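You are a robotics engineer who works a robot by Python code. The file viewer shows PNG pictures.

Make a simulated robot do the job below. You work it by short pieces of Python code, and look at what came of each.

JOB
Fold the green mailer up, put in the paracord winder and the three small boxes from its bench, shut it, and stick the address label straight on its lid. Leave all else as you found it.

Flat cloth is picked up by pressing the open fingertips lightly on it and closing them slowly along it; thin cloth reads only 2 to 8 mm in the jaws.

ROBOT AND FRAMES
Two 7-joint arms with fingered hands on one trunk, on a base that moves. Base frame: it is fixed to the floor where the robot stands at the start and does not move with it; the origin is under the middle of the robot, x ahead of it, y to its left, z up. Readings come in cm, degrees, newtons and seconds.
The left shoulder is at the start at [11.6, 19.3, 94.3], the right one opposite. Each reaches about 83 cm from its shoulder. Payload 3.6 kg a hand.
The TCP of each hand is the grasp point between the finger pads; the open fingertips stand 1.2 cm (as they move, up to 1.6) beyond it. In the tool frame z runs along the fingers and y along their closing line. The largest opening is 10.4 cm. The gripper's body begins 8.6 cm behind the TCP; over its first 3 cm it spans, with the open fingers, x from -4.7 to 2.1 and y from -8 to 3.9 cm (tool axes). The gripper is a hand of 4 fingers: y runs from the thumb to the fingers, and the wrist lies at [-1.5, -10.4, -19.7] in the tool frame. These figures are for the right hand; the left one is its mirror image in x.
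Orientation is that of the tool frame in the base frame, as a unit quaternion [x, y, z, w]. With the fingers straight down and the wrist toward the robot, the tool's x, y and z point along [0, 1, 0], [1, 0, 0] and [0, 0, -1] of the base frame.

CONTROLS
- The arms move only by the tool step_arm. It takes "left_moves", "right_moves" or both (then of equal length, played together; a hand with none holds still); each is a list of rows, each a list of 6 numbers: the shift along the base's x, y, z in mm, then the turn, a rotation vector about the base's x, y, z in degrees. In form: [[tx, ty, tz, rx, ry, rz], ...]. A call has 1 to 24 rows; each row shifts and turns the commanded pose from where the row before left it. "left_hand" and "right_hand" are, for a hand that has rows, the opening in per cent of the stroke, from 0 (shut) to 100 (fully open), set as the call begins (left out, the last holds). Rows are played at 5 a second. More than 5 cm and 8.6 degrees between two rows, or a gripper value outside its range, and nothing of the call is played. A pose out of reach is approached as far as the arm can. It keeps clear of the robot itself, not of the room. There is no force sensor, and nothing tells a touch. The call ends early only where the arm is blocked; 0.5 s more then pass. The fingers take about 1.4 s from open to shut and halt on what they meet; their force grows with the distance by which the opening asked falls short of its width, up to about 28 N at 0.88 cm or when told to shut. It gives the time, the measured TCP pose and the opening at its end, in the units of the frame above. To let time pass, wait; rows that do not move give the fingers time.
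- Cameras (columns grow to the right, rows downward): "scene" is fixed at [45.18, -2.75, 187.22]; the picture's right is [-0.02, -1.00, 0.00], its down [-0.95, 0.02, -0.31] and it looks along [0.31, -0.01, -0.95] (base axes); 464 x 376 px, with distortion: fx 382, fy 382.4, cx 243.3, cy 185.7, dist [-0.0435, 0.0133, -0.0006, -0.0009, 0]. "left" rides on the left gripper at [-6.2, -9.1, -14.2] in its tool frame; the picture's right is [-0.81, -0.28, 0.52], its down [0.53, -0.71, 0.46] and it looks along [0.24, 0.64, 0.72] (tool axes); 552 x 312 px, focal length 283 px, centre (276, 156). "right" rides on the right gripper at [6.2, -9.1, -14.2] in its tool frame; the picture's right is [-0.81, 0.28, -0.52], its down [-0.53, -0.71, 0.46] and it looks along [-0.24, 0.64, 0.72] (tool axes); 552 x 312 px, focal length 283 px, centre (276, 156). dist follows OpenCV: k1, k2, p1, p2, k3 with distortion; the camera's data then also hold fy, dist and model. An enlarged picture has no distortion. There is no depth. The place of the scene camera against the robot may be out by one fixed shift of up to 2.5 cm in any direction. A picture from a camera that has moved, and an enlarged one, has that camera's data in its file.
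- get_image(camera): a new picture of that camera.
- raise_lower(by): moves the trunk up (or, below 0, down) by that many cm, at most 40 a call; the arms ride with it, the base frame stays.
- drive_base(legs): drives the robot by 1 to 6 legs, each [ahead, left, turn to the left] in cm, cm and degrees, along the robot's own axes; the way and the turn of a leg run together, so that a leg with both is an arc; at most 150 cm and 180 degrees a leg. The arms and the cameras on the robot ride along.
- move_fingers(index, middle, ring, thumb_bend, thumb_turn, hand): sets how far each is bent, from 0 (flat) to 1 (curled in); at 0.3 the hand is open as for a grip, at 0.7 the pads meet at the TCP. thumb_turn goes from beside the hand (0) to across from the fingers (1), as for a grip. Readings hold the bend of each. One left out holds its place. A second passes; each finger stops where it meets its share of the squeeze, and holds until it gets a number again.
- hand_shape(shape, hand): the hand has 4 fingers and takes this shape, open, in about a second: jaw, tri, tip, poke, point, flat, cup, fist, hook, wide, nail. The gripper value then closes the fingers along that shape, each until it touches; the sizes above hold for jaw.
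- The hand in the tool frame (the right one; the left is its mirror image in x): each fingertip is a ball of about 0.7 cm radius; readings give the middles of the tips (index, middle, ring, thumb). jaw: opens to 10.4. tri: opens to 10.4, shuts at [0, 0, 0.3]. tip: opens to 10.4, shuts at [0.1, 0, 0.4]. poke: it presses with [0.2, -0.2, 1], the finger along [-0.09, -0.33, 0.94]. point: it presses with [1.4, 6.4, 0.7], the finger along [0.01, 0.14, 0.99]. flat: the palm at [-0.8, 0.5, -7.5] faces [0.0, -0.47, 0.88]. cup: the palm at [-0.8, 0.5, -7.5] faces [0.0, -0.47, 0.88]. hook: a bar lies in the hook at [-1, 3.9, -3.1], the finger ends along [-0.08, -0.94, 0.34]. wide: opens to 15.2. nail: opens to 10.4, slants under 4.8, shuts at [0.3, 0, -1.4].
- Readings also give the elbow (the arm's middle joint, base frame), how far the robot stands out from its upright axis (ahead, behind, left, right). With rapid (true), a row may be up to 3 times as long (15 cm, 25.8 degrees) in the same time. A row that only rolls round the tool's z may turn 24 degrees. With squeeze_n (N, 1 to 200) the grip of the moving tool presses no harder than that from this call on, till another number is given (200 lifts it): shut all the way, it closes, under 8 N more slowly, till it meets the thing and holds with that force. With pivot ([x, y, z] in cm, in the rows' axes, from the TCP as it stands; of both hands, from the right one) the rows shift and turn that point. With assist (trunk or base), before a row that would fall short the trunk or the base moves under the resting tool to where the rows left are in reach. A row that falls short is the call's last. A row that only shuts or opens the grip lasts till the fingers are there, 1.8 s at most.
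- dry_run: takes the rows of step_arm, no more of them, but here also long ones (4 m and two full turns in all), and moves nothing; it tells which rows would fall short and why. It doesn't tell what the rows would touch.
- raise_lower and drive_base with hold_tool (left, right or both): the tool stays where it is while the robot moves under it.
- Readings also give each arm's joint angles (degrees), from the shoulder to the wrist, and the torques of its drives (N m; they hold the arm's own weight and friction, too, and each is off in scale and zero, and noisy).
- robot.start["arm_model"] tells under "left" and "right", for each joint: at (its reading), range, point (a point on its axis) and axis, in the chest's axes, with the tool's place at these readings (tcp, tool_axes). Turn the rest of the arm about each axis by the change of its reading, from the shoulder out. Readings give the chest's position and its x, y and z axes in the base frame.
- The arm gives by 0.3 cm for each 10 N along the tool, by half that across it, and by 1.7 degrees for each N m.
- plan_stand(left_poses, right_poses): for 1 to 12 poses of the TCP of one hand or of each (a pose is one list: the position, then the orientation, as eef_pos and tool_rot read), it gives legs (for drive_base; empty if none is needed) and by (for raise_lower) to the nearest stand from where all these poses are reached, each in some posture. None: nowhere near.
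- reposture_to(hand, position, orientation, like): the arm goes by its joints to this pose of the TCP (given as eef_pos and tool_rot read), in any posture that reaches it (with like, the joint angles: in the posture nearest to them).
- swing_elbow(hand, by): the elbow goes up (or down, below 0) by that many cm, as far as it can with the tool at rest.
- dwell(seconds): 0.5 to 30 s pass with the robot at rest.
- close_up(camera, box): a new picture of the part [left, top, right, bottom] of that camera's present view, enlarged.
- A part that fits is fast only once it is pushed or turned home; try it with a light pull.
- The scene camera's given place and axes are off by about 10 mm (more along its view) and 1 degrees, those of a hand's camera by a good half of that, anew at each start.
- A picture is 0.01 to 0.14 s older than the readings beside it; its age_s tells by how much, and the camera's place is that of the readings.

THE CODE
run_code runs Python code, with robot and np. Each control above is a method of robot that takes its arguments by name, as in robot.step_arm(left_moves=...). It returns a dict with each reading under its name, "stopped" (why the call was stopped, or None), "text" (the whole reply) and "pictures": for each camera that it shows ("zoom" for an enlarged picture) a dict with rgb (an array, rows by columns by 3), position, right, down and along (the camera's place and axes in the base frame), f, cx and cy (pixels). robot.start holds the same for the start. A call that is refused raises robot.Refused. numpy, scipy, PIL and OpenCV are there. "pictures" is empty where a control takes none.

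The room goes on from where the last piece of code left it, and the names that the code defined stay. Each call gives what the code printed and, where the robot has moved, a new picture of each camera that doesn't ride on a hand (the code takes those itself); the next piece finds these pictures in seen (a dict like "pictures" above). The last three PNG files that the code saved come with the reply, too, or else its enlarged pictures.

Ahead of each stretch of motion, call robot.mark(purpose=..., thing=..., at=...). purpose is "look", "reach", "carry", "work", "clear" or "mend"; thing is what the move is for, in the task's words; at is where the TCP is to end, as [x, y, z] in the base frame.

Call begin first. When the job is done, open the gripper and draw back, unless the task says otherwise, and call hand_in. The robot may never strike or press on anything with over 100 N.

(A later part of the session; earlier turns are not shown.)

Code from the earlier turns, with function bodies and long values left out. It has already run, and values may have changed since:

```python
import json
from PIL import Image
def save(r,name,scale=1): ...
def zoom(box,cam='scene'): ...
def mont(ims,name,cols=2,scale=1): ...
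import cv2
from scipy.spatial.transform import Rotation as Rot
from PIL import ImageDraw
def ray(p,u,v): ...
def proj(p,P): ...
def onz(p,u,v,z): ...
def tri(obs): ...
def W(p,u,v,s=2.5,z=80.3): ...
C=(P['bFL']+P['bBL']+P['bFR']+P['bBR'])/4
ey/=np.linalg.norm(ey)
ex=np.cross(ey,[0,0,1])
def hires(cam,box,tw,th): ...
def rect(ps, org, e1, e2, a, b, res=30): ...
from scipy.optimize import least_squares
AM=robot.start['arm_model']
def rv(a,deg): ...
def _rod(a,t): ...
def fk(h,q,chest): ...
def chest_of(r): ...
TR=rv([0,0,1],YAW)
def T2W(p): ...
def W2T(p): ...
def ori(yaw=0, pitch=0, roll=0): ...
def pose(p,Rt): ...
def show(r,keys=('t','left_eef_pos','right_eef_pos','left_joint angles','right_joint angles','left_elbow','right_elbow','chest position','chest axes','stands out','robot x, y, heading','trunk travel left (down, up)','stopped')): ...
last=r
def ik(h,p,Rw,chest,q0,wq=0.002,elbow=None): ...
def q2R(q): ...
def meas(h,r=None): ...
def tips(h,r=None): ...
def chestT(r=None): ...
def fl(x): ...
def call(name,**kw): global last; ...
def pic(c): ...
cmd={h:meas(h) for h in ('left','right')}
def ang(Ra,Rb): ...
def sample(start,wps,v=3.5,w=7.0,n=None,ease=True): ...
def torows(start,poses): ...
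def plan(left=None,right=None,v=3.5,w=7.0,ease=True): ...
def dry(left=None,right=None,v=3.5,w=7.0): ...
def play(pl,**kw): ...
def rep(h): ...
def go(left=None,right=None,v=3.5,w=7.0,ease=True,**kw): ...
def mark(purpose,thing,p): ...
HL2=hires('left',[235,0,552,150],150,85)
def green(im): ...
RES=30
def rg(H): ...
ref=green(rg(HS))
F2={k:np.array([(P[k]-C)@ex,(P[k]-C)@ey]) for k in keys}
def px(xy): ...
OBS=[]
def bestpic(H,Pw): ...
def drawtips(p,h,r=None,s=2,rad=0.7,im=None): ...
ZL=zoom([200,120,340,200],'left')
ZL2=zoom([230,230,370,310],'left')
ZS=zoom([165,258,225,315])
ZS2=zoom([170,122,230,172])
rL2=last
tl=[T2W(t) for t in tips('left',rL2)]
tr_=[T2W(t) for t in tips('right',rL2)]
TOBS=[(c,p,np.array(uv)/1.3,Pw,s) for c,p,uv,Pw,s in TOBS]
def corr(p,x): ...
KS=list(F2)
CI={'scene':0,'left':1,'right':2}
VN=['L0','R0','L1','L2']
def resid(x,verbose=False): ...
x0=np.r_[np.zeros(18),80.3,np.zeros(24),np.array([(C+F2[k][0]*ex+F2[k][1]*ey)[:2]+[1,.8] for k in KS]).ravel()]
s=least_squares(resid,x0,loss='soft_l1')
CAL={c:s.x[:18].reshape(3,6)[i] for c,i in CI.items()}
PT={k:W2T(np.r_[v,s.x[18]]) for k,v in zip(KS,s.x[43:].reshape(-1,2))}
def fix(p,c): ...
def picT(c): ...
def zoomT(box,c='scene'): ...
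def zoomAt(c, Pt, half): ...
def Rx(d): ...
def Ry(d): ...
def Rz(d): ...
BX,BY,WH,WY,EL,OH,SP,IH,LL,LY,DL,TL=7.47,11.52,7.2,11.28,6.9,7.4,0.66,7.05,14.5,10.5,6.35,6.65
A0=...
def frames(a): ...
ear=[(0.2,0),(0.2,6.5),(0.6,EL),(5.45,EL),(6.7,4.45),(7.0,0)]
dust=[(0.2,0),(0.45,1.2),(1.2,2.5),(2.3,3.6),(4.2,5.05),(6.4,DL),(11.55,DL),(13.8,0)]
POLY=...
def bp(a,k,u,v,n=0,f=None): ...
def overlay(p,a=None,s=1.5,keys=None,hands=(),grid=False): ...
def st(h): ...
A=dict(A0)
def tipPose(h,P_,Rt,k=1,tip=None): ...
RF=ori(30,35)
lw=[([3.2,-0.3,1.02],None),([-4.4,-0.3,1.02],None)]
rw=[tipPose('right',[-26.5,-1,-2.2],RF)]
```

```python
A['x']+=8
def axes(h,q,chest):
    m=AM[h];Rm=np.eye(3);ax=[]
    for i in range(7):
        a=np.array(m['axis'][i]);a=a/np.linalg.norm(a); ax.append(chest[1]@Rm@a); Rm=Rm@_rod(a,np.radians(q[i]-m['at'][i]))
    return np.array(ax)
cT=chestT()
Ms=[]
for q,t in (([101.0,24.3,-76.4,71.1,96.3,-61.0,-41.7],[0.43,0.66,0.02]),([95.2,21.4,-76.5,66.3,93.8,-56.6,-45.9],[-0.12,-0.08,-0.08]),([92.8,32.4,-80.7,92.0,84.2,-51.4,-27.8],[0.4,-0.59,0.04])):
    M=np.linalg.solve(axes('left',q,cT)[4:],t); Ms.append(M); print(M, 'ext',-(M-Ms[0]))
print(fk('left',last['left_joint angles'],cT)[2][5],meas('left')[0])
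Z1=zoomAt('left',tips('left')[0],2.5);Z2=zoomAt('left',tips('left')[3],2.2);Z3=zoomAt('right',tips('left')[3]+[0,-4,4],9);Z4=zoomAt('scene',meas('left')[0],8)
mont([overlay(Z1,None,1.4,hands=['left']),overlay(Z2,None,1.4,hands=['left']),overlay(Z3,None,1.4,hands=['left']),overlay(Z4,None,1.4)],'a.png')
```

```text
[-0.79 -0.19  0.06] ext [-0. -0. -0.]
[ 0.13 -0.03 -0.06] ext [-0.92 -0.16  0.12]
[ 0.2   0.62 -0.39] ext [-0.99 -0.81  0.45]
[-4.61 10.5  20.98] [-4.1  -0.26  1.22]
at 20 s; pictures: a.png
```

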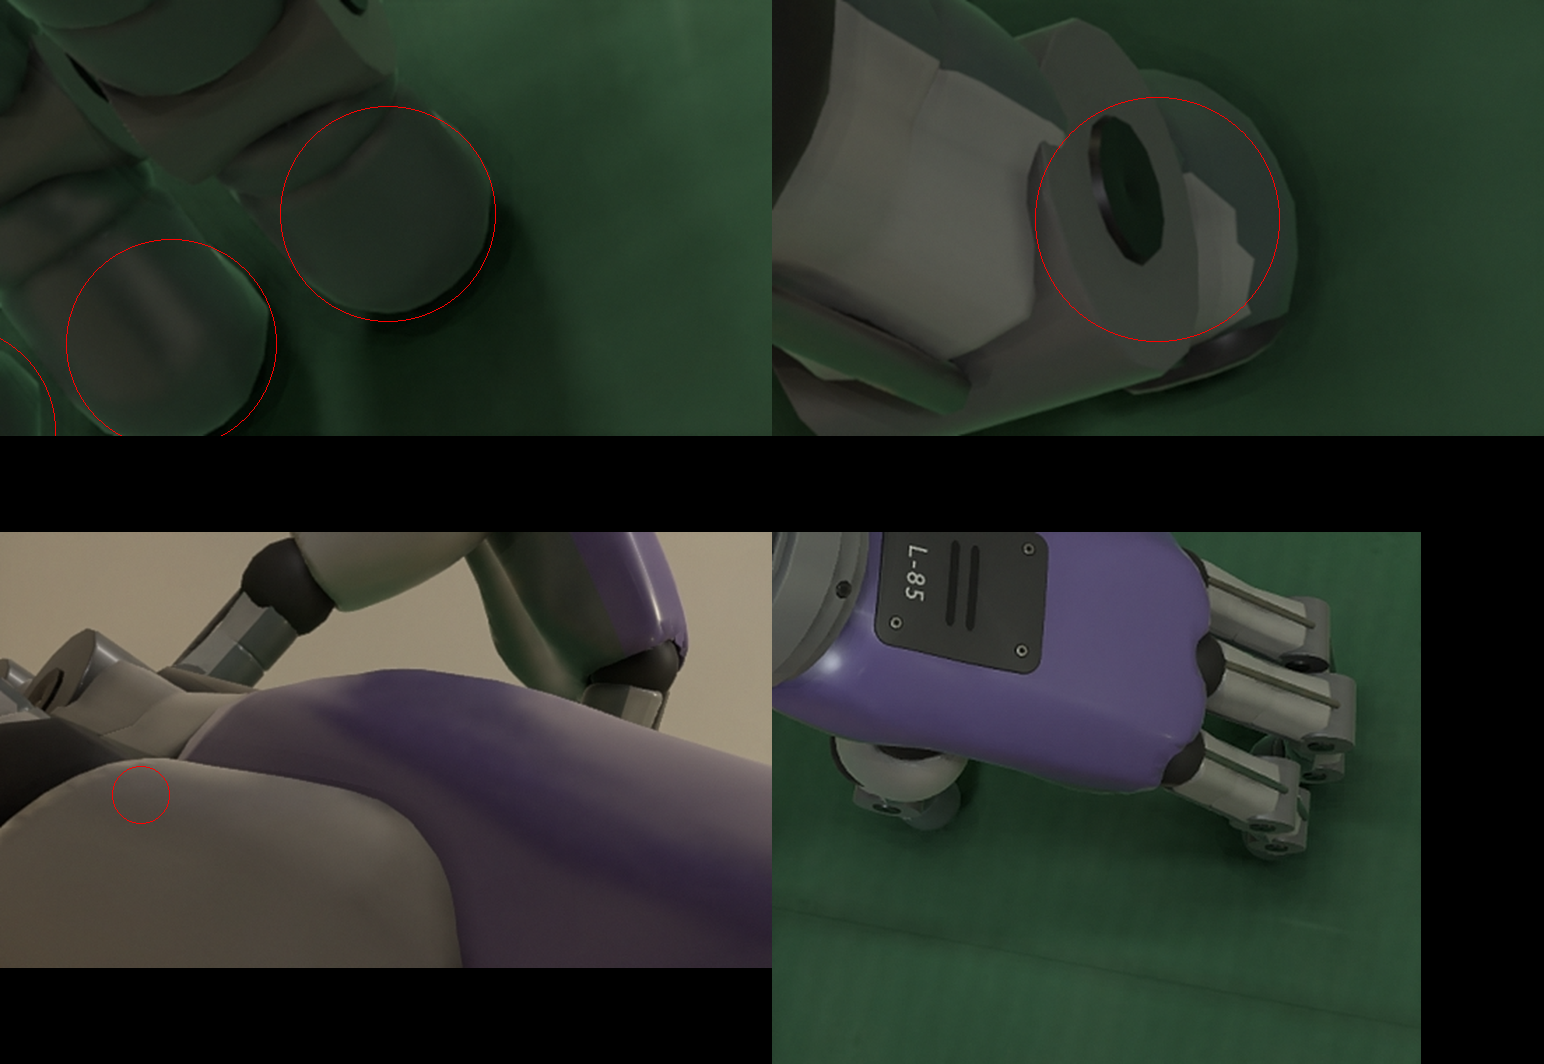

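```python
mark('mend','green mailer: press with the pads',[1,10,-1])
r=go(left=[([-3.5,1,3.0],None),([1.0,8.5,3.0],None)])
r=call('move_fingers',hand='left',index=0.10,middle=0.05,ring=0.11,thumb_bend=0.6,thumb_turn=0.0)
st('left'); print(last['left_shape'])
mont([overlay(picT('left'),A,1.6,hands=['left']),overlay(zoomT([90,80,300,280]),A,1.6,hands=['left','right'])],'a.png')
```

```text
left t 21.7 at [1.2  8.49 2.96] err [ 0.2  -0.01 -0.04] rot err [ 0.1 -0.3 -0.2] w 7.17 q [94.6, 37.2, -75.7, 80.1, 97.6, -58.4, -47.5]
left bend [0.12, 0.13, 0.13, 0.42, 0.75] tips [[-0.98, 8.43, -1.23], [1.16, 8.87, -0.78], [3.07, 8.1, -1.13], [-4.02, -2.25, -0.16]] tq [11.94, 2.06, 10.38, 2.37, 0.51, 0.52, 0.0] 
 tipsT [[1.65, 0.0, 4.18], [3.84, -0.07, 3.73], [5.59, 1.02, 4.09], [-3.15, 10.02, 3.09]]
fingers
at 23 s; pictures: scene, a.png
```

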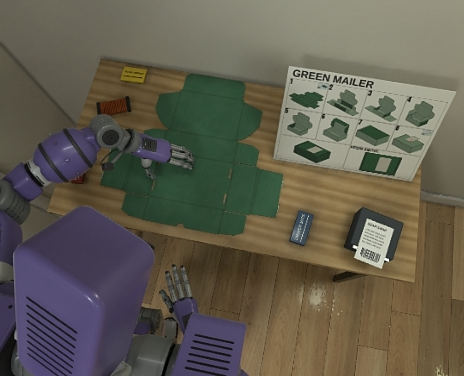

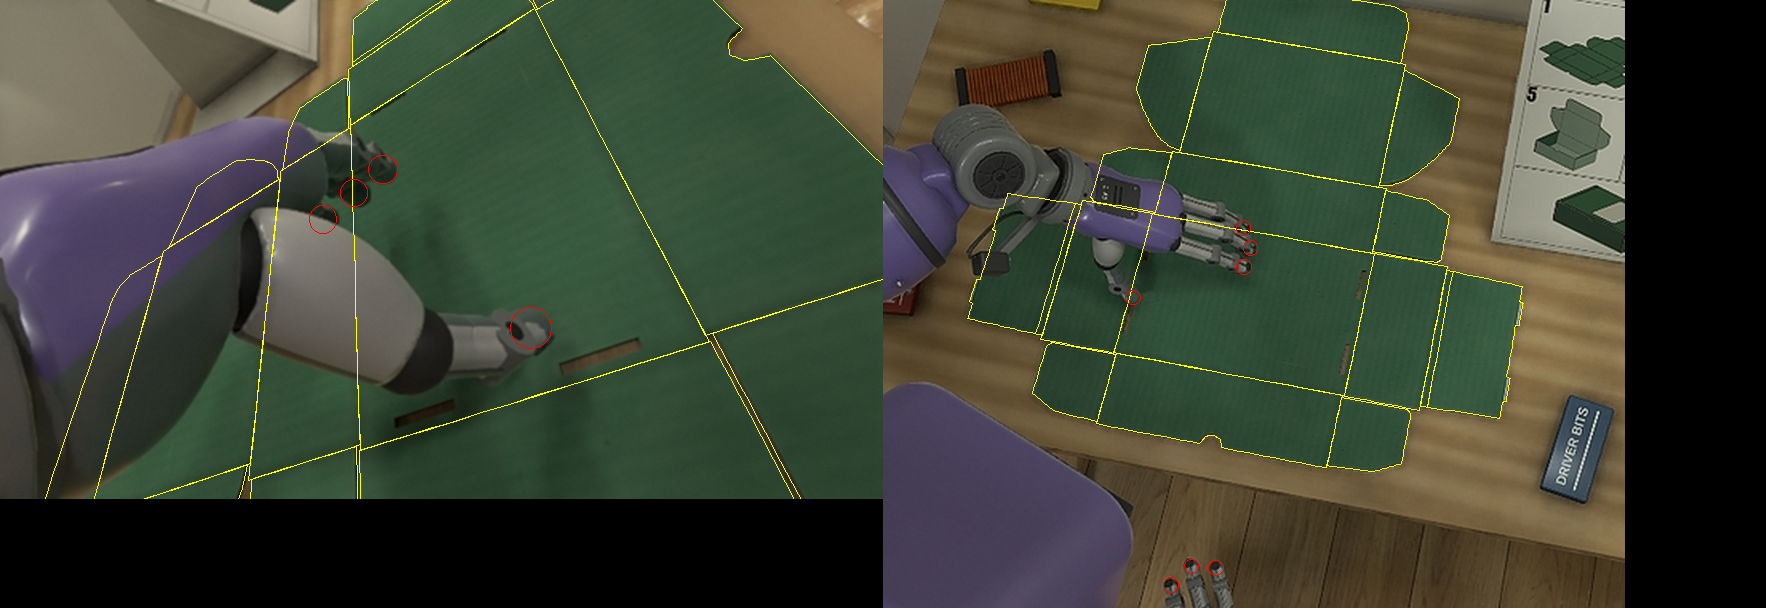

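```python
def refresh():
    global last
    r=robot.get_image(camera='scene')
    if 'left_bend' in r: last=r
    else: print(r.keys())
    return r
r=refresh(); print(r['text']); st('left')
```

```text
dict_keys(['stopped', 'text', 'taken', 'pictures'])
taken
left bend [0.12, 0.13, 0.13, 0.42, 0.75] tips [[-0.98, 8.43, -1.23], [1.16, 8.87, -0.78], [3.07, 8.1, -1.13], [-4.02, -2.25, -0.16]] tq [11.94, 2.06, 10.38, 2.37, 0.51, 0.52, 0.0] 
 tipsT [[1.65, 0.0, 4.18], [3.84, -0.07, 3.73], [5.59, 1.02, 4.09], [-3.15, 10.02, 3.09]]
at 23 s; pictures: none, as the robot has not moved
```

```python
r=robot.dry_run(left_moves=[[0,0,0,0,0,0]]); print(r.keys()); print(r['text'])
import re
def tipsNow(h):
    r=robot.dry_run(**{h+'_moves':[[0,0,0,0,0,0]]}); m=re.search(h+r' fingertips[^:]*: (\[\[.*?\]\])',r['text'])
    return np.array([W2T(x) for x in json.loads(m.group(1))])
print(tipsNow('left'))
save(picT('left'),'a.png',1.5)
```

```text
dict_keys(['stopped', 'text', 'every row is in reach', 'left fingertips at the last pose, as now bent (base frame)', 'pictures'])
every row is in reach
left fingertips at the last pose, as now bent (base frame): [[84.8, 11.9, 84.4], [86.9, 11.4, 83.8], [88.8, 11.9, 84.2], [82.3, 22.7, 83.4]]
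[[ 1.61  0.15  4.2 ]
 [ 3.76  0.12  3.6 ]
 [ 5.51  1.02  4.  ]
 [-3.17 10.15  3.2 ]]
at 23 s; pictures: scene, a.png
```

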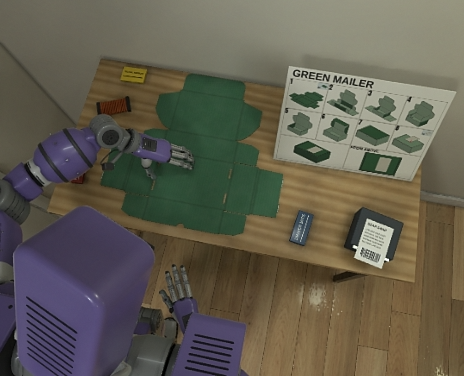

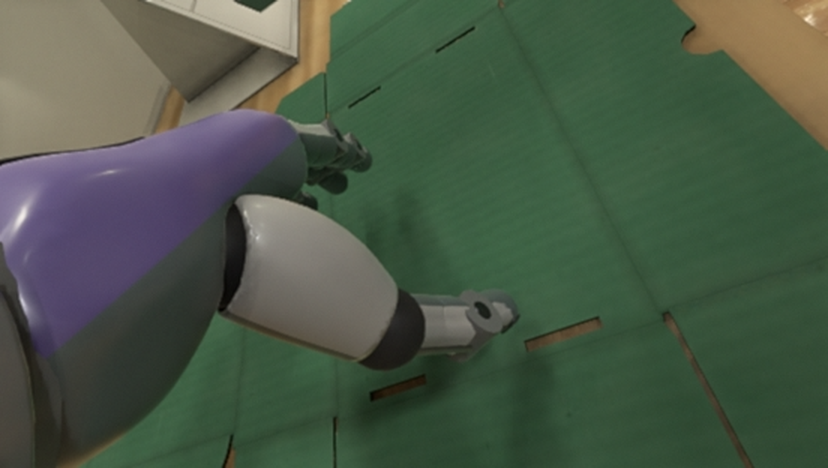

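```python
mark('reach','green mailer, base',[0.5,9.3,-0.7])
r=go(left=[([0.4,9.2,1.2],None)],v=0.5); st('left')
```

```text
left t 24.7 at [0.51 9.41 1.06] err [ 0.11  0.21 -0.14] rot err [ 0.1 -0.3 -0.2] w 10.61 q [92.3, 38.5, -75.6, 80.6, 97.3, -57.0, -49.2]
left bend [0.1, 0.05, 0.11, 0.39, 0.24] tips [[-0.87, 8.62, -1.31], [1.12, 9.83, -1.33], [3.07, 8.48, -1.19], [-8.4, -0.68, -3.83]] tq [11.93, 2.74, 10.07, 2.39, 0.55, 0.42, 0.0] 
 tipsT [[1.11, 0.77, 2.36], [3.28, -0.09, 2.4], [4.97, 1.58, 2.27], [-7.9, 8.66, 4.84]]
at 25 s; pictures: scene
```

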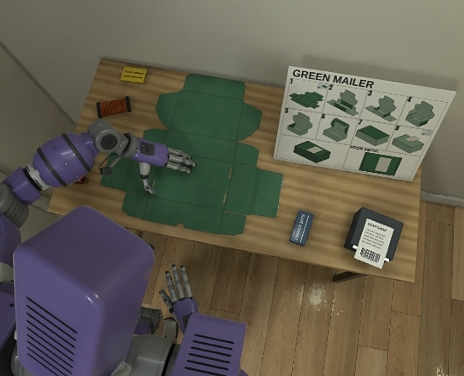

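```python
mark('work','green mailer: draw it over the bench edge',[-7.6,9.2,-0.7])
r=go(left=[([0.4,9.2,-0.75],None)],v=0.6); st('left')
r=go(left=[([-2.6,9.2,-0.75],None)],v=1.0); st('left')
mont([overlay(picT('left'),A,1.6,hands=['left']),overlay(zoomT([90,80,300,280]),A,1.6,hands=['left','right'])],'a.png')
```

```text
left t 26.2 at [ 0.55  9.28 -0.62] err [0.15 0.08 0.13] rot err [-0.4 -0.3 -0.2] w 11.34 q [90.3, 37.5, -75.4, 78.6, 97.1, -55.7, -51.3]
left bend [0.09, 0.04, 0.11, 0.36, 0.13] tips [[-1.01, 8.6, -1.32], [1.12, 9.97, -1.3], [2.95, 8.59, -1.34], [-9.45, 0.6, -6.61]] tq [10.39, 2.69, 8.72, 2.79, 0.46, 0.25, -0.09] 
 tipsT [[1.01, 0.64, 0.76], [3.34, -0.35, 0.76], [4.91, 1.32, 0.8], [-8.69, 7.13, 5.95]]
left t 27.5 at [-2.37  9.28 -0.84] err [ 0.23  0.08 -0.09] rot err [-0.3 -0.4  0.1] w 11.52 q [89.8, 42.0, -77.8, 87.8, 94.9, -52.5, -45.7]
left bend [0.1, 0.05, 0.08, 0.4, 0.1] tips [[-0.91, 8.52, -1.39], [1.07, 9.95, -1.42], [2.76, 8.84, -1.69], [-9.71, 0.54, -7.01]] tq [9.84, 2.27, 8.53, 1.96, 0.38, -0.07, -0.08] 
 tipsT [[-1.79, 0.74, 0.59], [0.41, -0.33, 0.64], [1.88, 1.06, 0.92], [-11.89, 7.08, 6.11]]
at 27 s; pictures: scene, a.png
```

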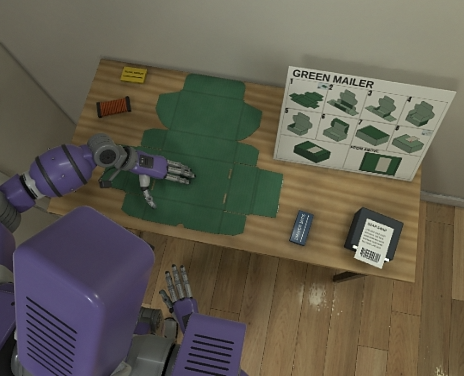

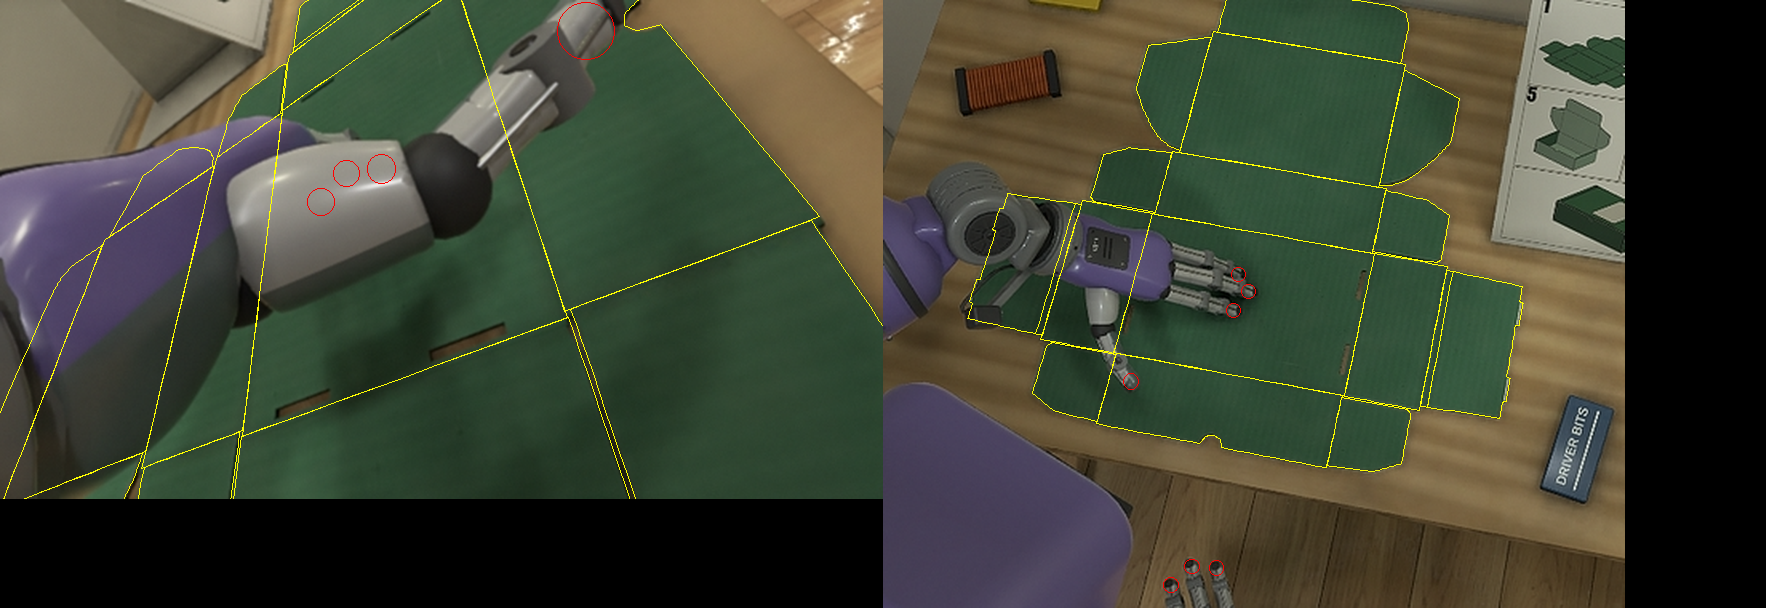

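```python
cT=chestT()
Ms=[]
for q,t in (([92.3,38.5,-75.6,80.6,97.3,-57.0,-49.2],[0.55,0.42,0.0]),([94.6,37.2,-75.7,80.1,97.6,-58.4,-47.5],[0.51,0.52,0.0]),([90.3,37.5,-75.4,78.6,97.1,-55.7,-51.3],[0.46,0.25,-0.09]),([89.8,42.0,-77.8,87.8,94.9,-52.5,-45.7],[0.38,-0.07,-0.08])):
    M=np.linalg.solve(axes('left',q,cT)[4:],t); Ms.append(M); print(M, 'ext',-(M-Ms[0]))
print(fk('left',last['left_joint angles'],cT)[2][5]-tips('left')[1])
Z=zoomAt('scene',[-0.6,-19,0],10); Z2=zoomAt('left',[-12,3,0],6)
mont([overlay(Z,A,1.6),overlay(Z2,A,1.6)],'a.png')
```

```text
[-0.77 -0.04 -0.07] ext [-0. -0. -0.]
[-0.78 -0.12 -0.02] ext [ 0.01  0.07 -0.05]
[-0.65 -0.01 -0.19] ext [-0.13 -0.03  0.12]
[-0.38  0.23 -0.32] ext [-0.39 -0.27  0.25]
[-3.32 20.2  18.39]
at 27 s; pictures: a.png
```

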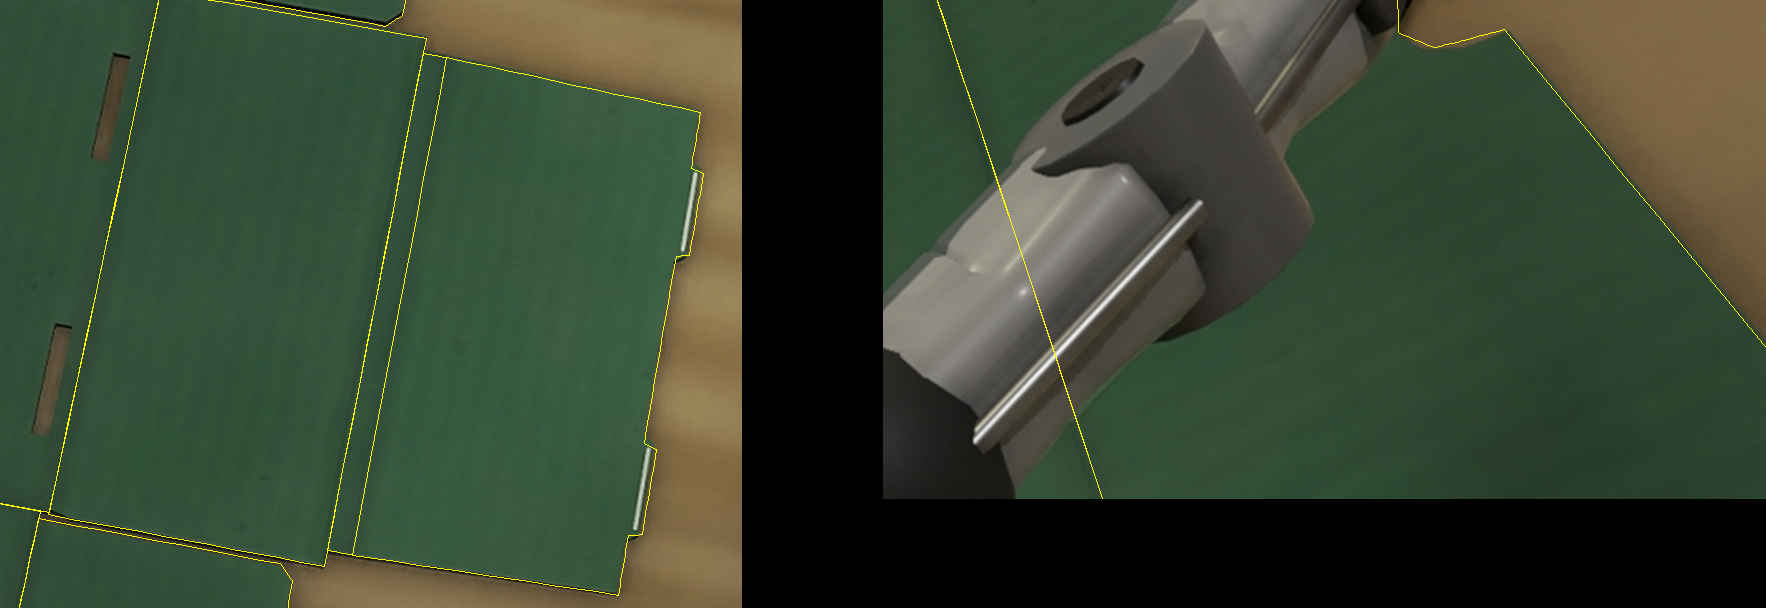

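```python
r=go(left=[([-2.6,9.2,-1.3],None,0.3),([-5.6,9.2,-1.3],None,1.0)]); st('left')
M=np.linalg.solve(axes('left',last['left_joint angles'],chestT())[4:],last['left_joint torques'][4:]); print(-(M-Ms[0]))
mont([overlay(picT('left'),A,1.6,hands=['left']),overlay(zoomT([90,80,300,280]),A,1.6,hands=['left','right'])],'a.png')
```

```text
left t 29.2 at [-5.22  9.04 -0.9 ] err [ 0.38 -0.16  0.4 ] rot err [-1.3 -1.   0.2] w 11.48 q [87.5, 46.1, -78.0, 95.7, 91.7, -49.3, -41.6]
left bend [0.08, 0.05, 0.12, 0.4, 0.1] tips [[-1.0, 8.72, -1.42], [0.97, 9.94, -1.22], [2.75, 8.39, -1.19], [-9.57, 0.72, -6.96]] tq [5.95, 5.56, 3.63, 1.4, -0.2, -1.84, -0.06] 
 tipsT [[-4.69, 0.32, 0.73], [-2.53, -0.54, 0.59], [-1.05, 1.3, 0.54], [-14.63, 6.8, 5.96]]
[-2.13 -1.1   0.62]
at 29 s; pictures: scene, a.png
```

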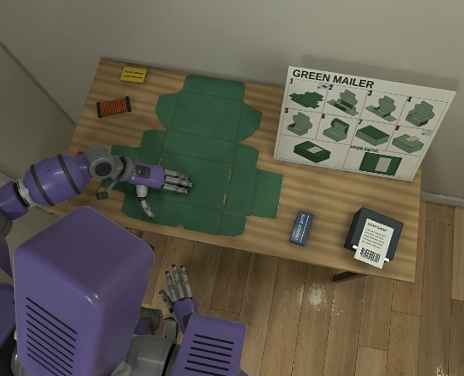

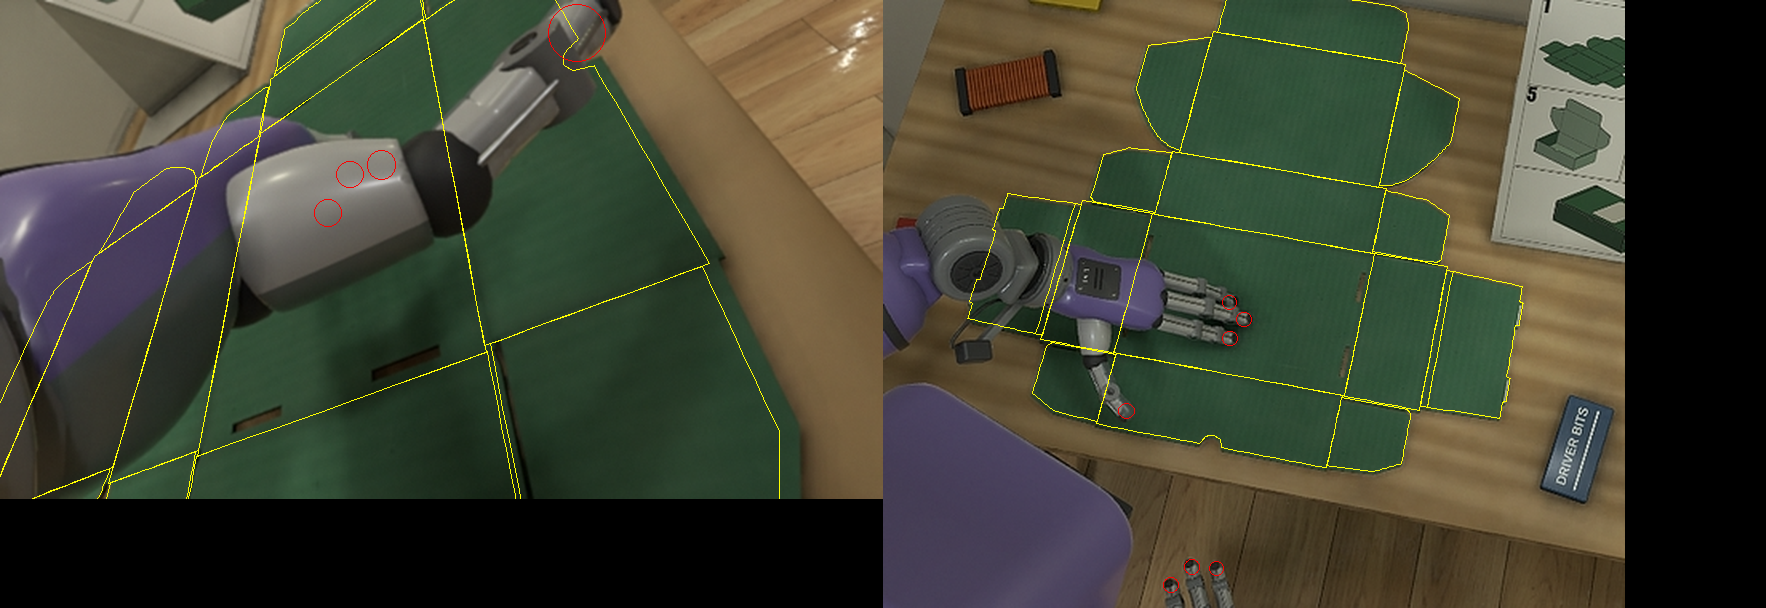

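```python
def ikpath(h,poses,q=None,every=3,wq=0.02):
    q=np.array(last[h+'_joint angles'] if q is None else q,float); cT=chestT()
    for i,(p,R_) in enumerate(poses):
        q,e,a=ik(h,p,R_,cT,q,wq=wq)
        if i%every==0 or i==len(poses)-1 or e>0.3: print('  ',i,p.round(1),q.round(),round(e,1),round(a,1),'elbow',fk(h,q,cT)[2][3].round())
    return q
A['x']=-0.75
RP=ori(28,2)
rw=[tipPose('right',[-24,-6,4],ori(30,30)),tipPose('right',[-8,-17,6],ori(28,12)),tipPose('right',[7.4,-21.7,3],RP)]
q=ikpath('right',sample(cmd['right'],rw))
LP=ori(-80)
lw=[(cmd['left'][0]+[0,1,3],None),tipPose('left',[7.4,23,3],LP,k=0)]
ikpath('left',sample(cmd['left'],lw))
dry(lw,rw)
print(bp(A,'iL',7,3),bp(A,'iR',7,2.3))
```

```text
0 [-33.2  -4.8  -8.5] [-11.  42. -46. 122.  82.  29. -77.] 0.0 0.1 elbow [-61. -39.  16.]
   3 [-29.5 -10.9  -2.1] [-10.  61. -40. 141. 119.  35. -98.] 0.0 0.1 elbow [-56. -46.  21.]
   6 [-21.9 -17.    0.4] [  10.   78.  -37.  144.  159.   37. -106.] 0.1 0.1 elbow [-47. -50.  28.]
   7 [-19.3 -19.    1.3] [  31.   85.  -54.  142.  164.   34. -101.] 0.6 1.5 elbow [-45. -50.  31.]
   8 [-16.7 -20.9   1.9] [ 62.  87. -82. 138. 164.  30. -97.] 1.5 4.5 elbow [-44. -50.  32.]
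   9 [-13.5 -21.9   1.7] [ 128.   76. -147.  131.  164.   30.  -85.] 1.6 4.2 elbow [-38. -49.  35.]
   10 [-10.3 -23.    1.4] [ 130.   71. -147.  123.  164.   23.  -80.] 2.1 5.6 elbow [-35. -48.  36.]
   11 [ -7.1 -24.    1.2] [ 131.   66. -147.  114.  164.   16.  -74.] 2.3 6.5 elbow [-33. -47.  37.]
   12 [ -4.  -25.1   0.9] [ 132.   60. -147.  104.  164.    8.  -69.] 2.3 6.8 elbow [-30. -46.  37.]
   13 [ -2.4 -25.6   0.8] [ 132.   57. -147.   99.  164.    4.  -66.] 2.3 6.8 elbow [-29. -45.  38.]
   0 [-5.6  9.7  0.2] [ 89.  47. -78.  97.  92. -52. -40.] 0.0 0.0 elbow [-26.  40.  25.]
   3 [-1.7 16.9  1.7] [ 90.  50. -73.  86. 102. -59. -56.] 0.0 0.0 elbow [-27.  41.  26.]
   6 [ 3.  25.   1.6] [ 92.  46. -70.  63. 109. -69. -75.] 0.0 0.0 elbow [-26.  40.  26.]
   9 [ 6.9 31.8  1.6] [ 99.  33. -68.  23. 111. -82. -98.] 0.2 0.2 elbow [-21.  34.  28.]
dry 14 rows: every row is in reach
left fingertips at the last pose, as now bent (base frame): [[95.5, 33.0, 83.1], [97.5, 31.7, 82.9], [99.3, 33.2, 82.9], [87.3, 41.4, 88.6]]
right fingertips at the last pose, as now bent (base frame): [[84.3, -8.7, 83.6], [85.9, -10.7, 83.1], [85.7, -13.0, 83.6], [79.7, -7.1, 85.8]]
[ 6.08 22.43  0.04] [  6.41 -22.03   0.04]
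at 29 s; pictures: scene
```

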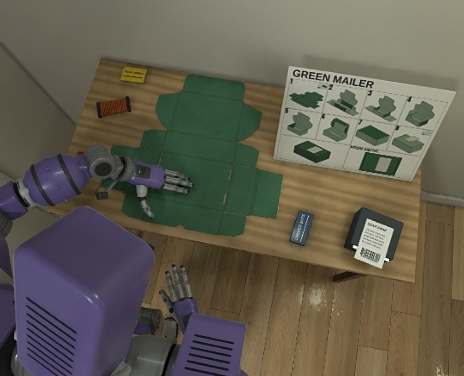

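```python
cT=chestT()
RP=ori(40,3)
pe=tipPose('right',[7.7,-21.9,3.5],RP)
qe,e,a=ik('right',pe[0],pe[1],cT,[70,40,-60,90,60,-55,0]); print(qe,e,a)
pm=tipPose('right',[-23,-4,6],ori(45,38))
qm,e,a=ik('right',pm[0],pm[1],cT,last['right_joint angles'],wq=0.02); print(qm,e,a)
tp=np.array(last['right_fingertips'])
def jpath(h,qs,n=8):
    out=[]
    for qa,qb in zip(qs[:-1],qs[1:]):
        for t in np.linspace(0,1,n+1)[1:]:
            p,R_,J=fk(h,np.array(qa)*(1-t)+np.array(qb)*t,cT); out.append((p,R_))
    return out
jp=jpath('right',[last['right_joint angles'],qm,qe])
for p,R_ in jp: print(p.round(1),(p+R_@tp[1]).round(1),R_[:,2].round(2),R_[:,0].round(2))
```

```text
[ 65.48  62.6  -47.95  95.44  80.65 -46.41 -20.47] 0.00048001508299650906 0.0013563718521044967
[ -3.58  62.79 -41.48 132.72  81.72  20.02 -62.19] 0.03466273274186239 0.059248731454860155
[-32.8  -4.5  -9. ] [-25.9  -1.5  -1.4] [ 0.5   0.31 -0.81] [-0.52  0.85  0.  ]
[-32.1  -5.3  -8.2] [-25.3  -2.2  -0.4] [ 0.49  0.33 -0.81] [-0.55  0.84  0.  ]
[-31.4  -6.   -7.2] [-24.7  -2.7   0.5] [ 0.49  0.34 -0.8 ] [-0.57  0.82  0.  ]
[-30.7  -6.6  -6.3] [-24.2  -3.1   1.6] [ 0.48  0.36 -0.8 ] [-0.6  0.8  0. ]
[-30.1  -7.1  -5.2] [-23.8  -3.5   2.6] [ 0.47  0.38 -0.79] [-0.63  0.78  0.  ]
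[-29.6  -7.6  -4.2] [-23.4  -3.7   3.7] [ 0.46  0.4  -0.79] [-0.65  0.76  0.  ]
[-29.2  -7.9  -3.1] [-23.2  -3.9   4.9] [ 0.45  0.42 -0.79] [-0.68  0.73  0.  ]
[-28.9  -8.2  -2. ] [-23.  -4.   6.] [ 0.44  0.43 -0.79] [-0.71  0.71 -0.  ]
[-26.2  -8.8  -4. ] [-20.5  -3.8   3.6] [ 0.38  0.43 -0.82] [-0.76  0.65 -0.01]
[-23.  -10.1  -5.6] [-17.3  -4.4   1.5] [ 0.32  0.41 -0.85] [-0.79  0.61 -0.01]
[-19.5 -12.1  -6.6] [-13.6  -5.7  -0.2] [ 0.27  0.36 -0.89] [-0.81  0.58 -0.02]
[-15.6 -14.6  -6.9] [-9.4 -7.8 -1.3] [ 0.23  0.29 -0.93] [-0.81  0.58 -0.01]
[-11.6 -17.5  -6.3] [ -5.  -10.5  -1.5] [ 0.18  0.22 -0.96] [-0.8   0.6  -0.01]
[ -7.7 -20.8  -4.7] [ -0.5 -13.9  -0.8] [ 0.13  0.15 -0.98] [-0.77  0.64 -0.01]
[ -4.1 -24.2  -2.3] [  3.9 -17.7   0.9] [ 0.09  0.08 -0.99] [-0.71  0.7  -0.  ]
[ -1.  -27.7   1.1] [  7.7 -21.9   3.5] [ 0.04  0.03 -1.  ] [-0.64  0.77 -0.  ]
at 29 s; pictures: none, as the robot has not moved
```

```python
RP=ori(42,2); LP=ori(-50)
rw=[tipPose('right',[-23.5,-4,5.5],ori(45,38)),tipPose('right',[-12,-7.5,5],ori(54,25)),tipPose('right',[7.6,-21.9,3],RP)]
q=ikpath('right',sample(cmd['right'],rw),every=2)
lw=[(cmd['left'][0]+[0.3,1,3],None),tipPose('left',[7.3,22.2,3],LP,k=0)]
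ikpath('left',sample(cmd['left'],lw))
r=dry(lw,rw)
if 'every row is in reach' in r['text']:
    mark('mend','green mailer: reach behind the side flaps',lw[-1][0])
    r=go(lw,rw); st('left'); st('right')
    mont([overlay(picT('left'),A,1.4,hands=['left']),overlay(picT('right'),A,1.4,hands=['right'])],'a.png')
    Image.fromarray(overlay(zoomT([70,70,320,270]),A,2.2,hands=['left','right'])).save('b.png')
```

```text
0 [-32.8  -4.6  -8.5] [ -9.  43. -47. 121.  79.  28. -73.] 0.0 0.0 elbow [-60. -39.  16.]
   2 [-29.8  -7.8  -3.2] [ -5.  60. -43. 131.  80.  21. -64.] 0.0 0.0 elbow [-55. -45.  20.]
   4 [-24.1 -10.9  -1.8] [  9.  70. -41. 132. 104.  11. -71.] 0.1 0.3 elbow [-49. -48.  23.]
   6 [-18.  -13.9  -1.1] [ 51.  77. -70. 126. 129.   3. -79.] 0.2 0.7 elbow [-43. -49.  27.]
   8 [-12.8 -18.3  -0.5] [ 107.   75. -122.  120.  148.    3.  -83.] 0.2 0.5 elbow [-37. -49.  32.]
   10 [ -7.5 -22.6   0. ] [ 133.   66. -145.  110.  153.   -1.  -74.] 0.0 0.1 elbow [-33. -47.  37.]
   12 [ -2.2 -27.    0.6] [ 136.   58. -147.   97.  142.  -10.  -54.] 0.0 0.1 elbow [-29. -45.  39.]
   13 [ -0.9 -28.1   0.8] [ 136.   57. -146.   93.  141.  -13.  -51.] 0.0 0.0 elbow [-29. -44.  39.]
   0 [-5.4  9.7  0.3] [ 89.  47. -78.  97.  92. -52. -40.] 0.0 0.0 elbow [-26.  40.  25.]
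   3 [-2.  18.4  1.6] [ 89.  55. -75.  92.  96. -51. -41.] 0.0 0.0 elbow [-29.  43.  27.]
   6 [ 1.8 27.9  1.6] [ 88.  59. -72.  81. 101. -50. -43.] 0.0 0.0 elbow [-31.  44.  27.]
   7 [ 2.5 29.5  1.6] [ 88.  59. -71.  78. 101. -49. -43.] 0.0 0.0 elbow [-31.  45.  27.]
dry 14 rows: every row is in reach
left fingertips at the last pose, as now bent (base frame): [[95.2, 32.2, 83.1], [97.6, 32.0, 82.9], [98.5, 34.2, 82.9], [83.9, 35.4, 88.6]]
right fingertips at the last pose, as now bent (base frame): [[84.0, -9.4, 83.6], [86.0, -10.9, 83.1], [86.4, -13.2, 83.6], [79.1, -8.9, 85.7]]
left t 33.0 at [ 2.63 29.76  1.46] err [ 0.17  0.24 -0.12] rot err [-0.3  0.  -0.2] w 11.51 q [88.0, 58.8, -70.9, 77.5, 102.1, -49.9, -44.4]
right t 33.0 at [ -1.05 -28.33   0.84] err [-0.13 -0.26  0.07] rot err [-0.1  0.  -0.2] w 9.6 q [132.9, 58.9, -140.9, 93.7, 127.6, -15.2, -40.2]
left bend [0.09, 0.05, 0.11, 0.39, 0.1] tips [[-0.94, 8.51, -1.33], [1.06, 9.97, -1.35], [3.09, 8.46, -1.24], [-9.57, 0.66, -6.87]] tq [10.0, 7.58, 10.1, 1.77, 0.43, 0.68, 0.05] 
 tipsT [[7.35, 22.63, 2.82], [9.83, 22.79, 2.84], [10.42, 25.25, 2.72], [-4.3, 23.16, 8.36]]
right bend [0.01, 0.0, 0.0, 0.7, 0.0] tips [[1.21, 9.61, -2.31], [-1.12, 10.53, -1.86], [-3.29, 9.77, -2.37], [3.91, 5.68, -4.58]] tq [9.61, -2.64, 8.08, -0.07, 0.21, 0.74, 0.05] 
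 tipsT [[5.24, -21.07, 3.47], [7.49, -22.18, 3.05], [8.36, -24.32, 3.54], [0.45, -21.73, 5.6]]
at 33 s; pictures: scene, a.png, b.png
```

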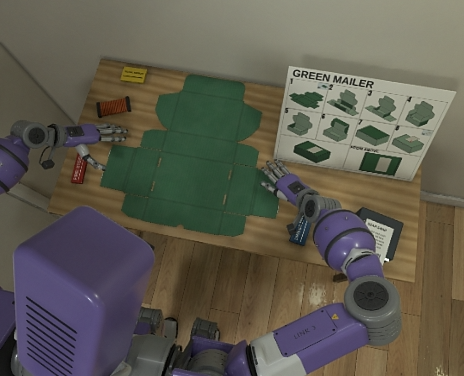

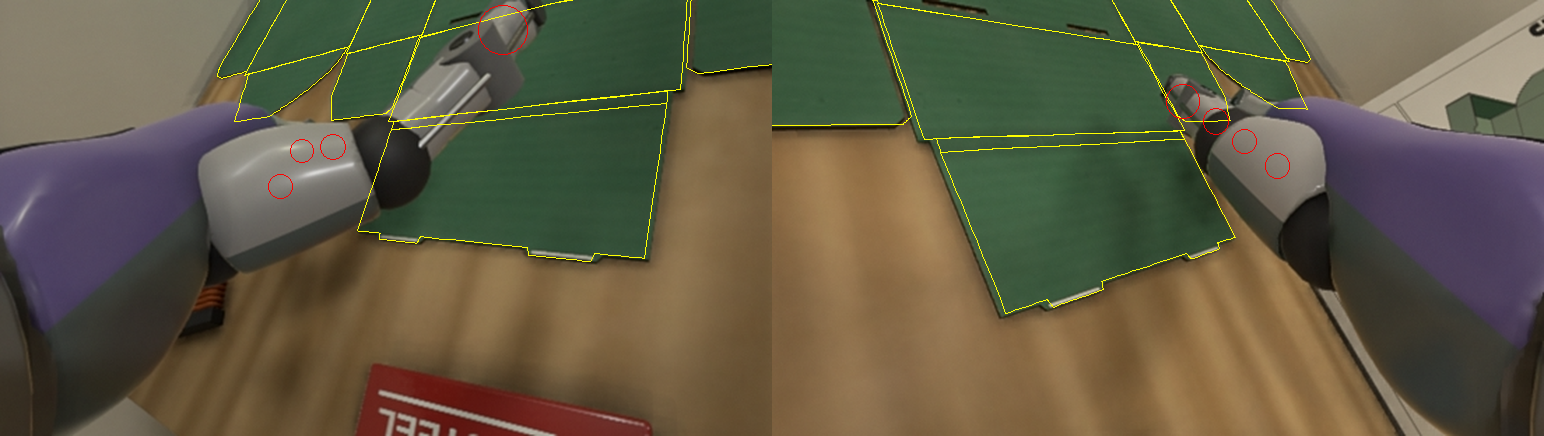

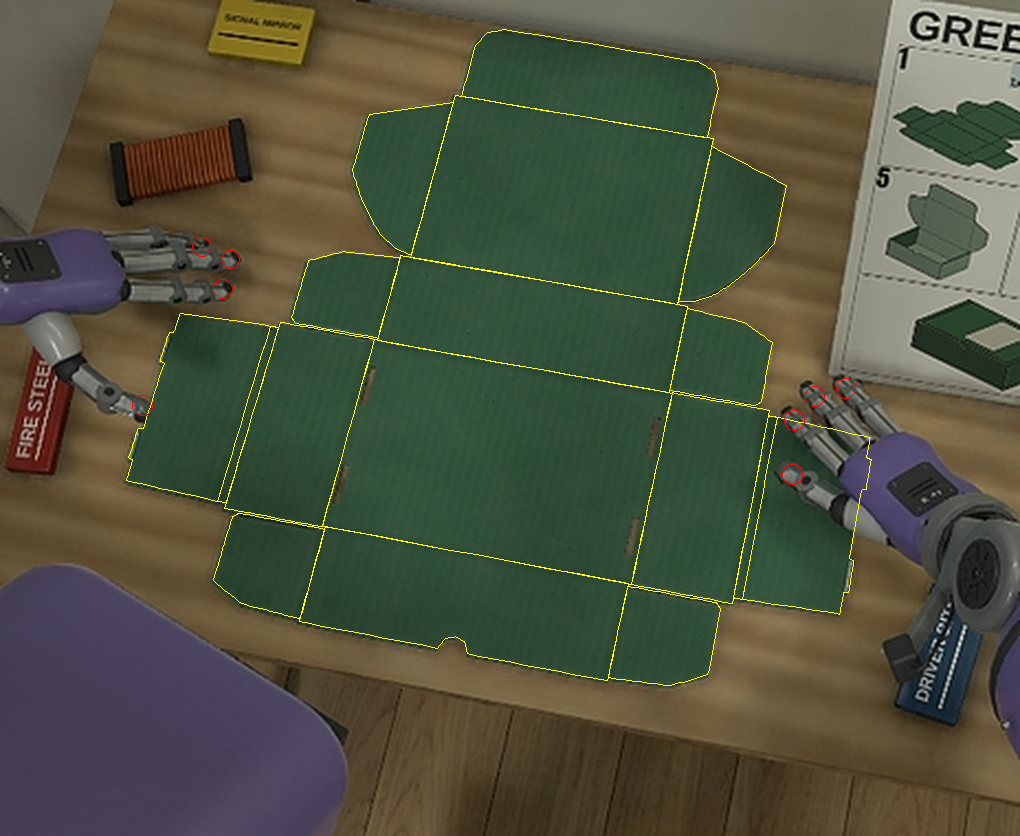

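```python
pl0=cmd['left'][0].copy(); pr0=cmd['right'][0].copy()
mark('work','green mailer: pull it over the bench edge',pl0+[-13.5,0,-2.4])
r=go([(pl0+[0,-0.2,-2.35],None)],[(pr0+[0,0.2,-2.7],None)],v=0.9); st('left'); st('right')
r=go([(pl0+[-4.8,-0.2,-2.35],None)],[(pr0+[-4.7,0.2,-2.7],None)],v=1.2); st('left'); st('right')
A['x']=-4.75
Image.fromarray(overlay(zoomT([70,70,320,270]),A,2.2,hands=['left','right'])).save('b.png')
```

```text
left t 34.5 at [ 2.52 29.41 -0.79] err [ 0.06  0.09 -0.02] rot err [-0.2 -0.1 -0.3] w 11.51 q [85.4, 57.0, -70.9, 75.2, 102.2, -47.6, -46.5]
right t 34.5 at [ -0.85 -27.89  -1.96] err [ 0.07 -0.02 -0.03] rot err [-0.2 -0.1 -0.3] w 9.6 q [121.7, 59.5, -130.9, 90.5, 120.6, -15.2, -37.4]
left bend [0.09, 0.05, 0.11, 0.39, 0.1] tips [[-0.94, 8.51, -1.33], [1.06, 9.97, -1.35], [3.14, 8.54, -1.33], [-9.57, 0.66, -6.87]] tq [9.93, 7.96, 10.11, 1.92, 0.38, 0.57, 0.04] 
 tipsT [[7.23, 22.27, 0.57], [9.7, 22.42, 0.6], [10.39, 24.85, 0.57], [-4.43, 22.82, 6.09]]
right bend [0.0, 0.0, 0.0, 0.7, 0.0] tips [[1.12, 9.59, -2.51], [-1.19, 10.87, -2.03], [-3.29, 9.77, -2.37], [3.91, 5.68, -4.58]] tq [9.83, -0.43, 7.57, 0.46, 0.27, 0.7, 0.04] 
 tipsT [[5.49, -20.73, 0.87], [7.99, -21.59, 0.45], [8.56, -23.9, 0.75], [0.66, -21.28, 2.8]]
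left t 36.0 at [-2.18 29.36 -0.78] err [ 0.16  0.04 -0.01] rot err [-0.3 -0.2 -0.1] w 11.55 q [83.3, 65.9, -73.4, 88.9, 100.5, -42.4, -41.0]
right t 36.0 at [ -5.47 -27.81  -2.07] err [ 0.15  0.05 -0.14] rot err [-0.  -0.1 -0.3] w 0.02 q [125.0, 66.8, -134.4, 101.8, 98.6, -13.2, -18.8]
left bend [0.07, 0.04, 0.11, 0.39, 0.1] tips [[-1.04, 8.68, -1.38], [1.06, 9.97, -1.35], [3.0, 8.52, -1.23], [-9.57, 0.66, -6.87]] tq [8.45, 8.24, 9.93, 0.69, 0.26, 0.13, -0.09] 
 tipsT [[2.59, 22.05, 0.65], [5.03, 22.4, 0.63], [5.59, 24.76, 0.5], [-9.11, 22.76, 6.11]]
right bend [0.0, 0.0, 0.0, 0.7, 0.0] tips [[1.15, 9.75, -2.5], [-0.94, 10.92, -2.36], [-3.29, 9.77, -2.37], [3.91, 5.68, -4.58]] tq [7.25, -1.68, 7.46, 0.52, 0.24, 0.43, 0.01] 
 tipsT [[0.97, -20.53, 0.78], [3.24, -21.31, 0.68], [3.94, -23.83, 0.66], [-3.96, -21.22, 2.7]]
at 36 s; pictures: scene, b.png
```

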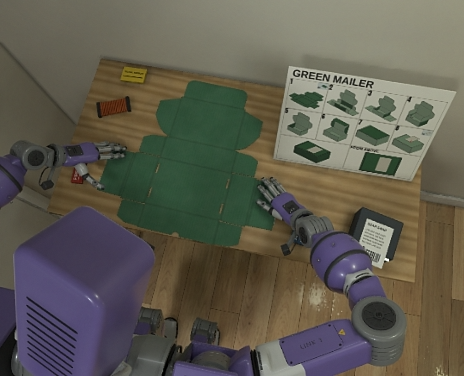

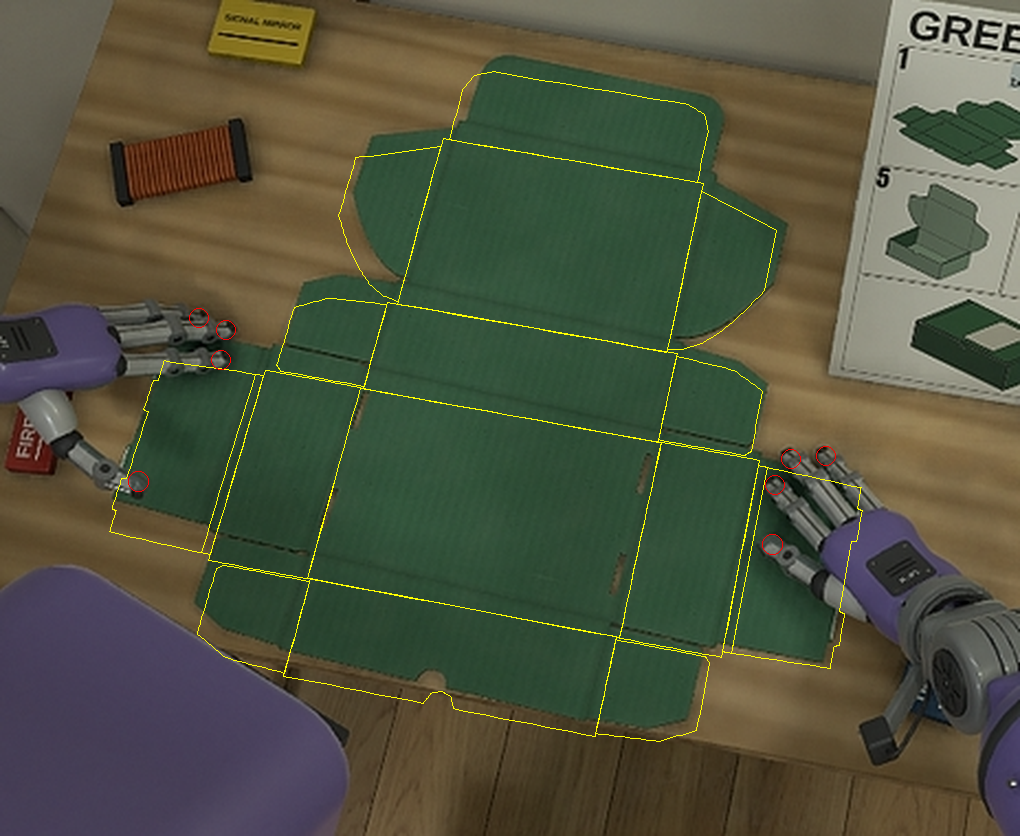

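```python
from scipy import ndimage as ndi
def edgepts(p,nmax=500):
    f=cv2.GaussianBlur(p['rgb'].astype('float32'),(0,0),0.8); Rr,G,B=f[...,0],f[...,1],f[...,2]
    g=((G-Rr)/(G+Rr+30)>0.075)&(G>B*1.08); wood=((Rr-G)/(Rr+G+30)>0.045)&((G-B)/(G+B+30)>0.12)
    g=ndi.binary_opening(g,iterations=1)
    e=g&~ndi.binary_erosion(g,border_value=1)&ndi.binary_dilation(ndi.binary_opening(wood,iterations=2),iterations=4)
    e[:3]=e[-3:]=False;e[:,:3]=e[:,-3:]=False
    v,u=np.nonzero(e); uv=np.c_[u,v]+0.5
    return uv[np.linspace(0,len(uv)-1,min(nmax,len(uv))).astype(int)] if len(uv) else uv
def segs(a,keys=None):
    f=frames(a); S_=[]
    for k in keys or POLY:
        o,U,V,N=f[k]; Q=o+np.array(POLY[k]+POLY[k][:1])@np.array([U,V]); S_+=list(zip(Q[:-1],Q[1:]))
    return np.array(S_)
def segd(p,S_,uv):
    za=(S_[:,0]-p['position'])@p['along'];zb=(S_[:,1]-p['position'])@p['along']; S_=S_[(za>2)&(zb>2)]
    a=proj(p,S_[:,0]);b=proj(p,S_[:,1]);d=b-a
    t=np.clip(((uv[:,None]-a)*d).sum(2)/((d*d).sum(1)+1e-9),0,1); D=np.linalg.norm(uv[:,None]-a-t[...,None]*d,axis=2)
    j=D.argmin(1); z=(S_[j].mean(1)-p['position'])@p['along']
    return D.min(1)*z/p['f']
def fit(a,free,pics=(),pts=(),lines=(),fs=0.15,verbose=True):
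    # pts: (pic,(u,v) px,panel,pu,pv); lines: (pic,(u,v),panel,(u1,v1),(u2,v2))
    E=[(p,edgepts(p)) for p in pics]
    def mk(x): b=dict(a); b.update(zip(free,[float(v) for v in x])); return b
    def f(x):
        b=mk(x); r=[0.002*(x-x0)]; fr=frames(b)
        if E:
            S_=segs(b)
            for p,uv in E:
                if len(uv): r.append(segd(p,S_,uv)*(0.3 if pts else 1))
        for p,uv,k,u,v in pts:
            Q=bp(b,k,u,v,0,fr); r.append((proj(p,Q)[0]-uv)*((Q-p['position'])@p['along'])/p['f'])
        for p,uv,k,q1,q2 in lines:
            r.append(segd(p,np.array([[bp(b,k,*q1,0,fr),bp(b,k,*q2,0,fr)]]),np.array([uv],float)))
        return np.concatenate(r)
    x0=np.array([a[k] for k in free],float); x=x0
    for sc in (fs*4,fs):
        s=least_squares(f,x,loss='cauchy',f_scale=sc,diff_step=None,x_scale=[1 if k in 'xyz' else 5 for k in free]); x=s.x
    b=mk(x)
    if verbose: print({k:round(b[k],2) for k in free},'median res',np.median(np.abs(s.fun[len(free):])).round(3),'n',len(s.fun))
    return b
Z=zoomT([80,70,290,260]); A.update(x=-3.3,yaw=-1.2); A=fit(A,['x','y','yaw'],[Z])
mont([overlay(zoomAt('scene',tips('left')[0],6),A,1.5,hands=['left']),overlay(zoomAt('scene',tips('right')[1],6),A,1.5,hands=['right']),overlay(Z,A,1.5)],'a.png')
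print(bp(A,'iL',6.95,3),bp(A,'iR',7,2.3))
```

```text
{'x': -3.28, 'y': 0.07, 'yaw': -1.93} median res 0.095 n 503
[ 4.42 22.4   0.04] [  2.97 -22.04   0.04]
at 36 s; pictures: a.png
```

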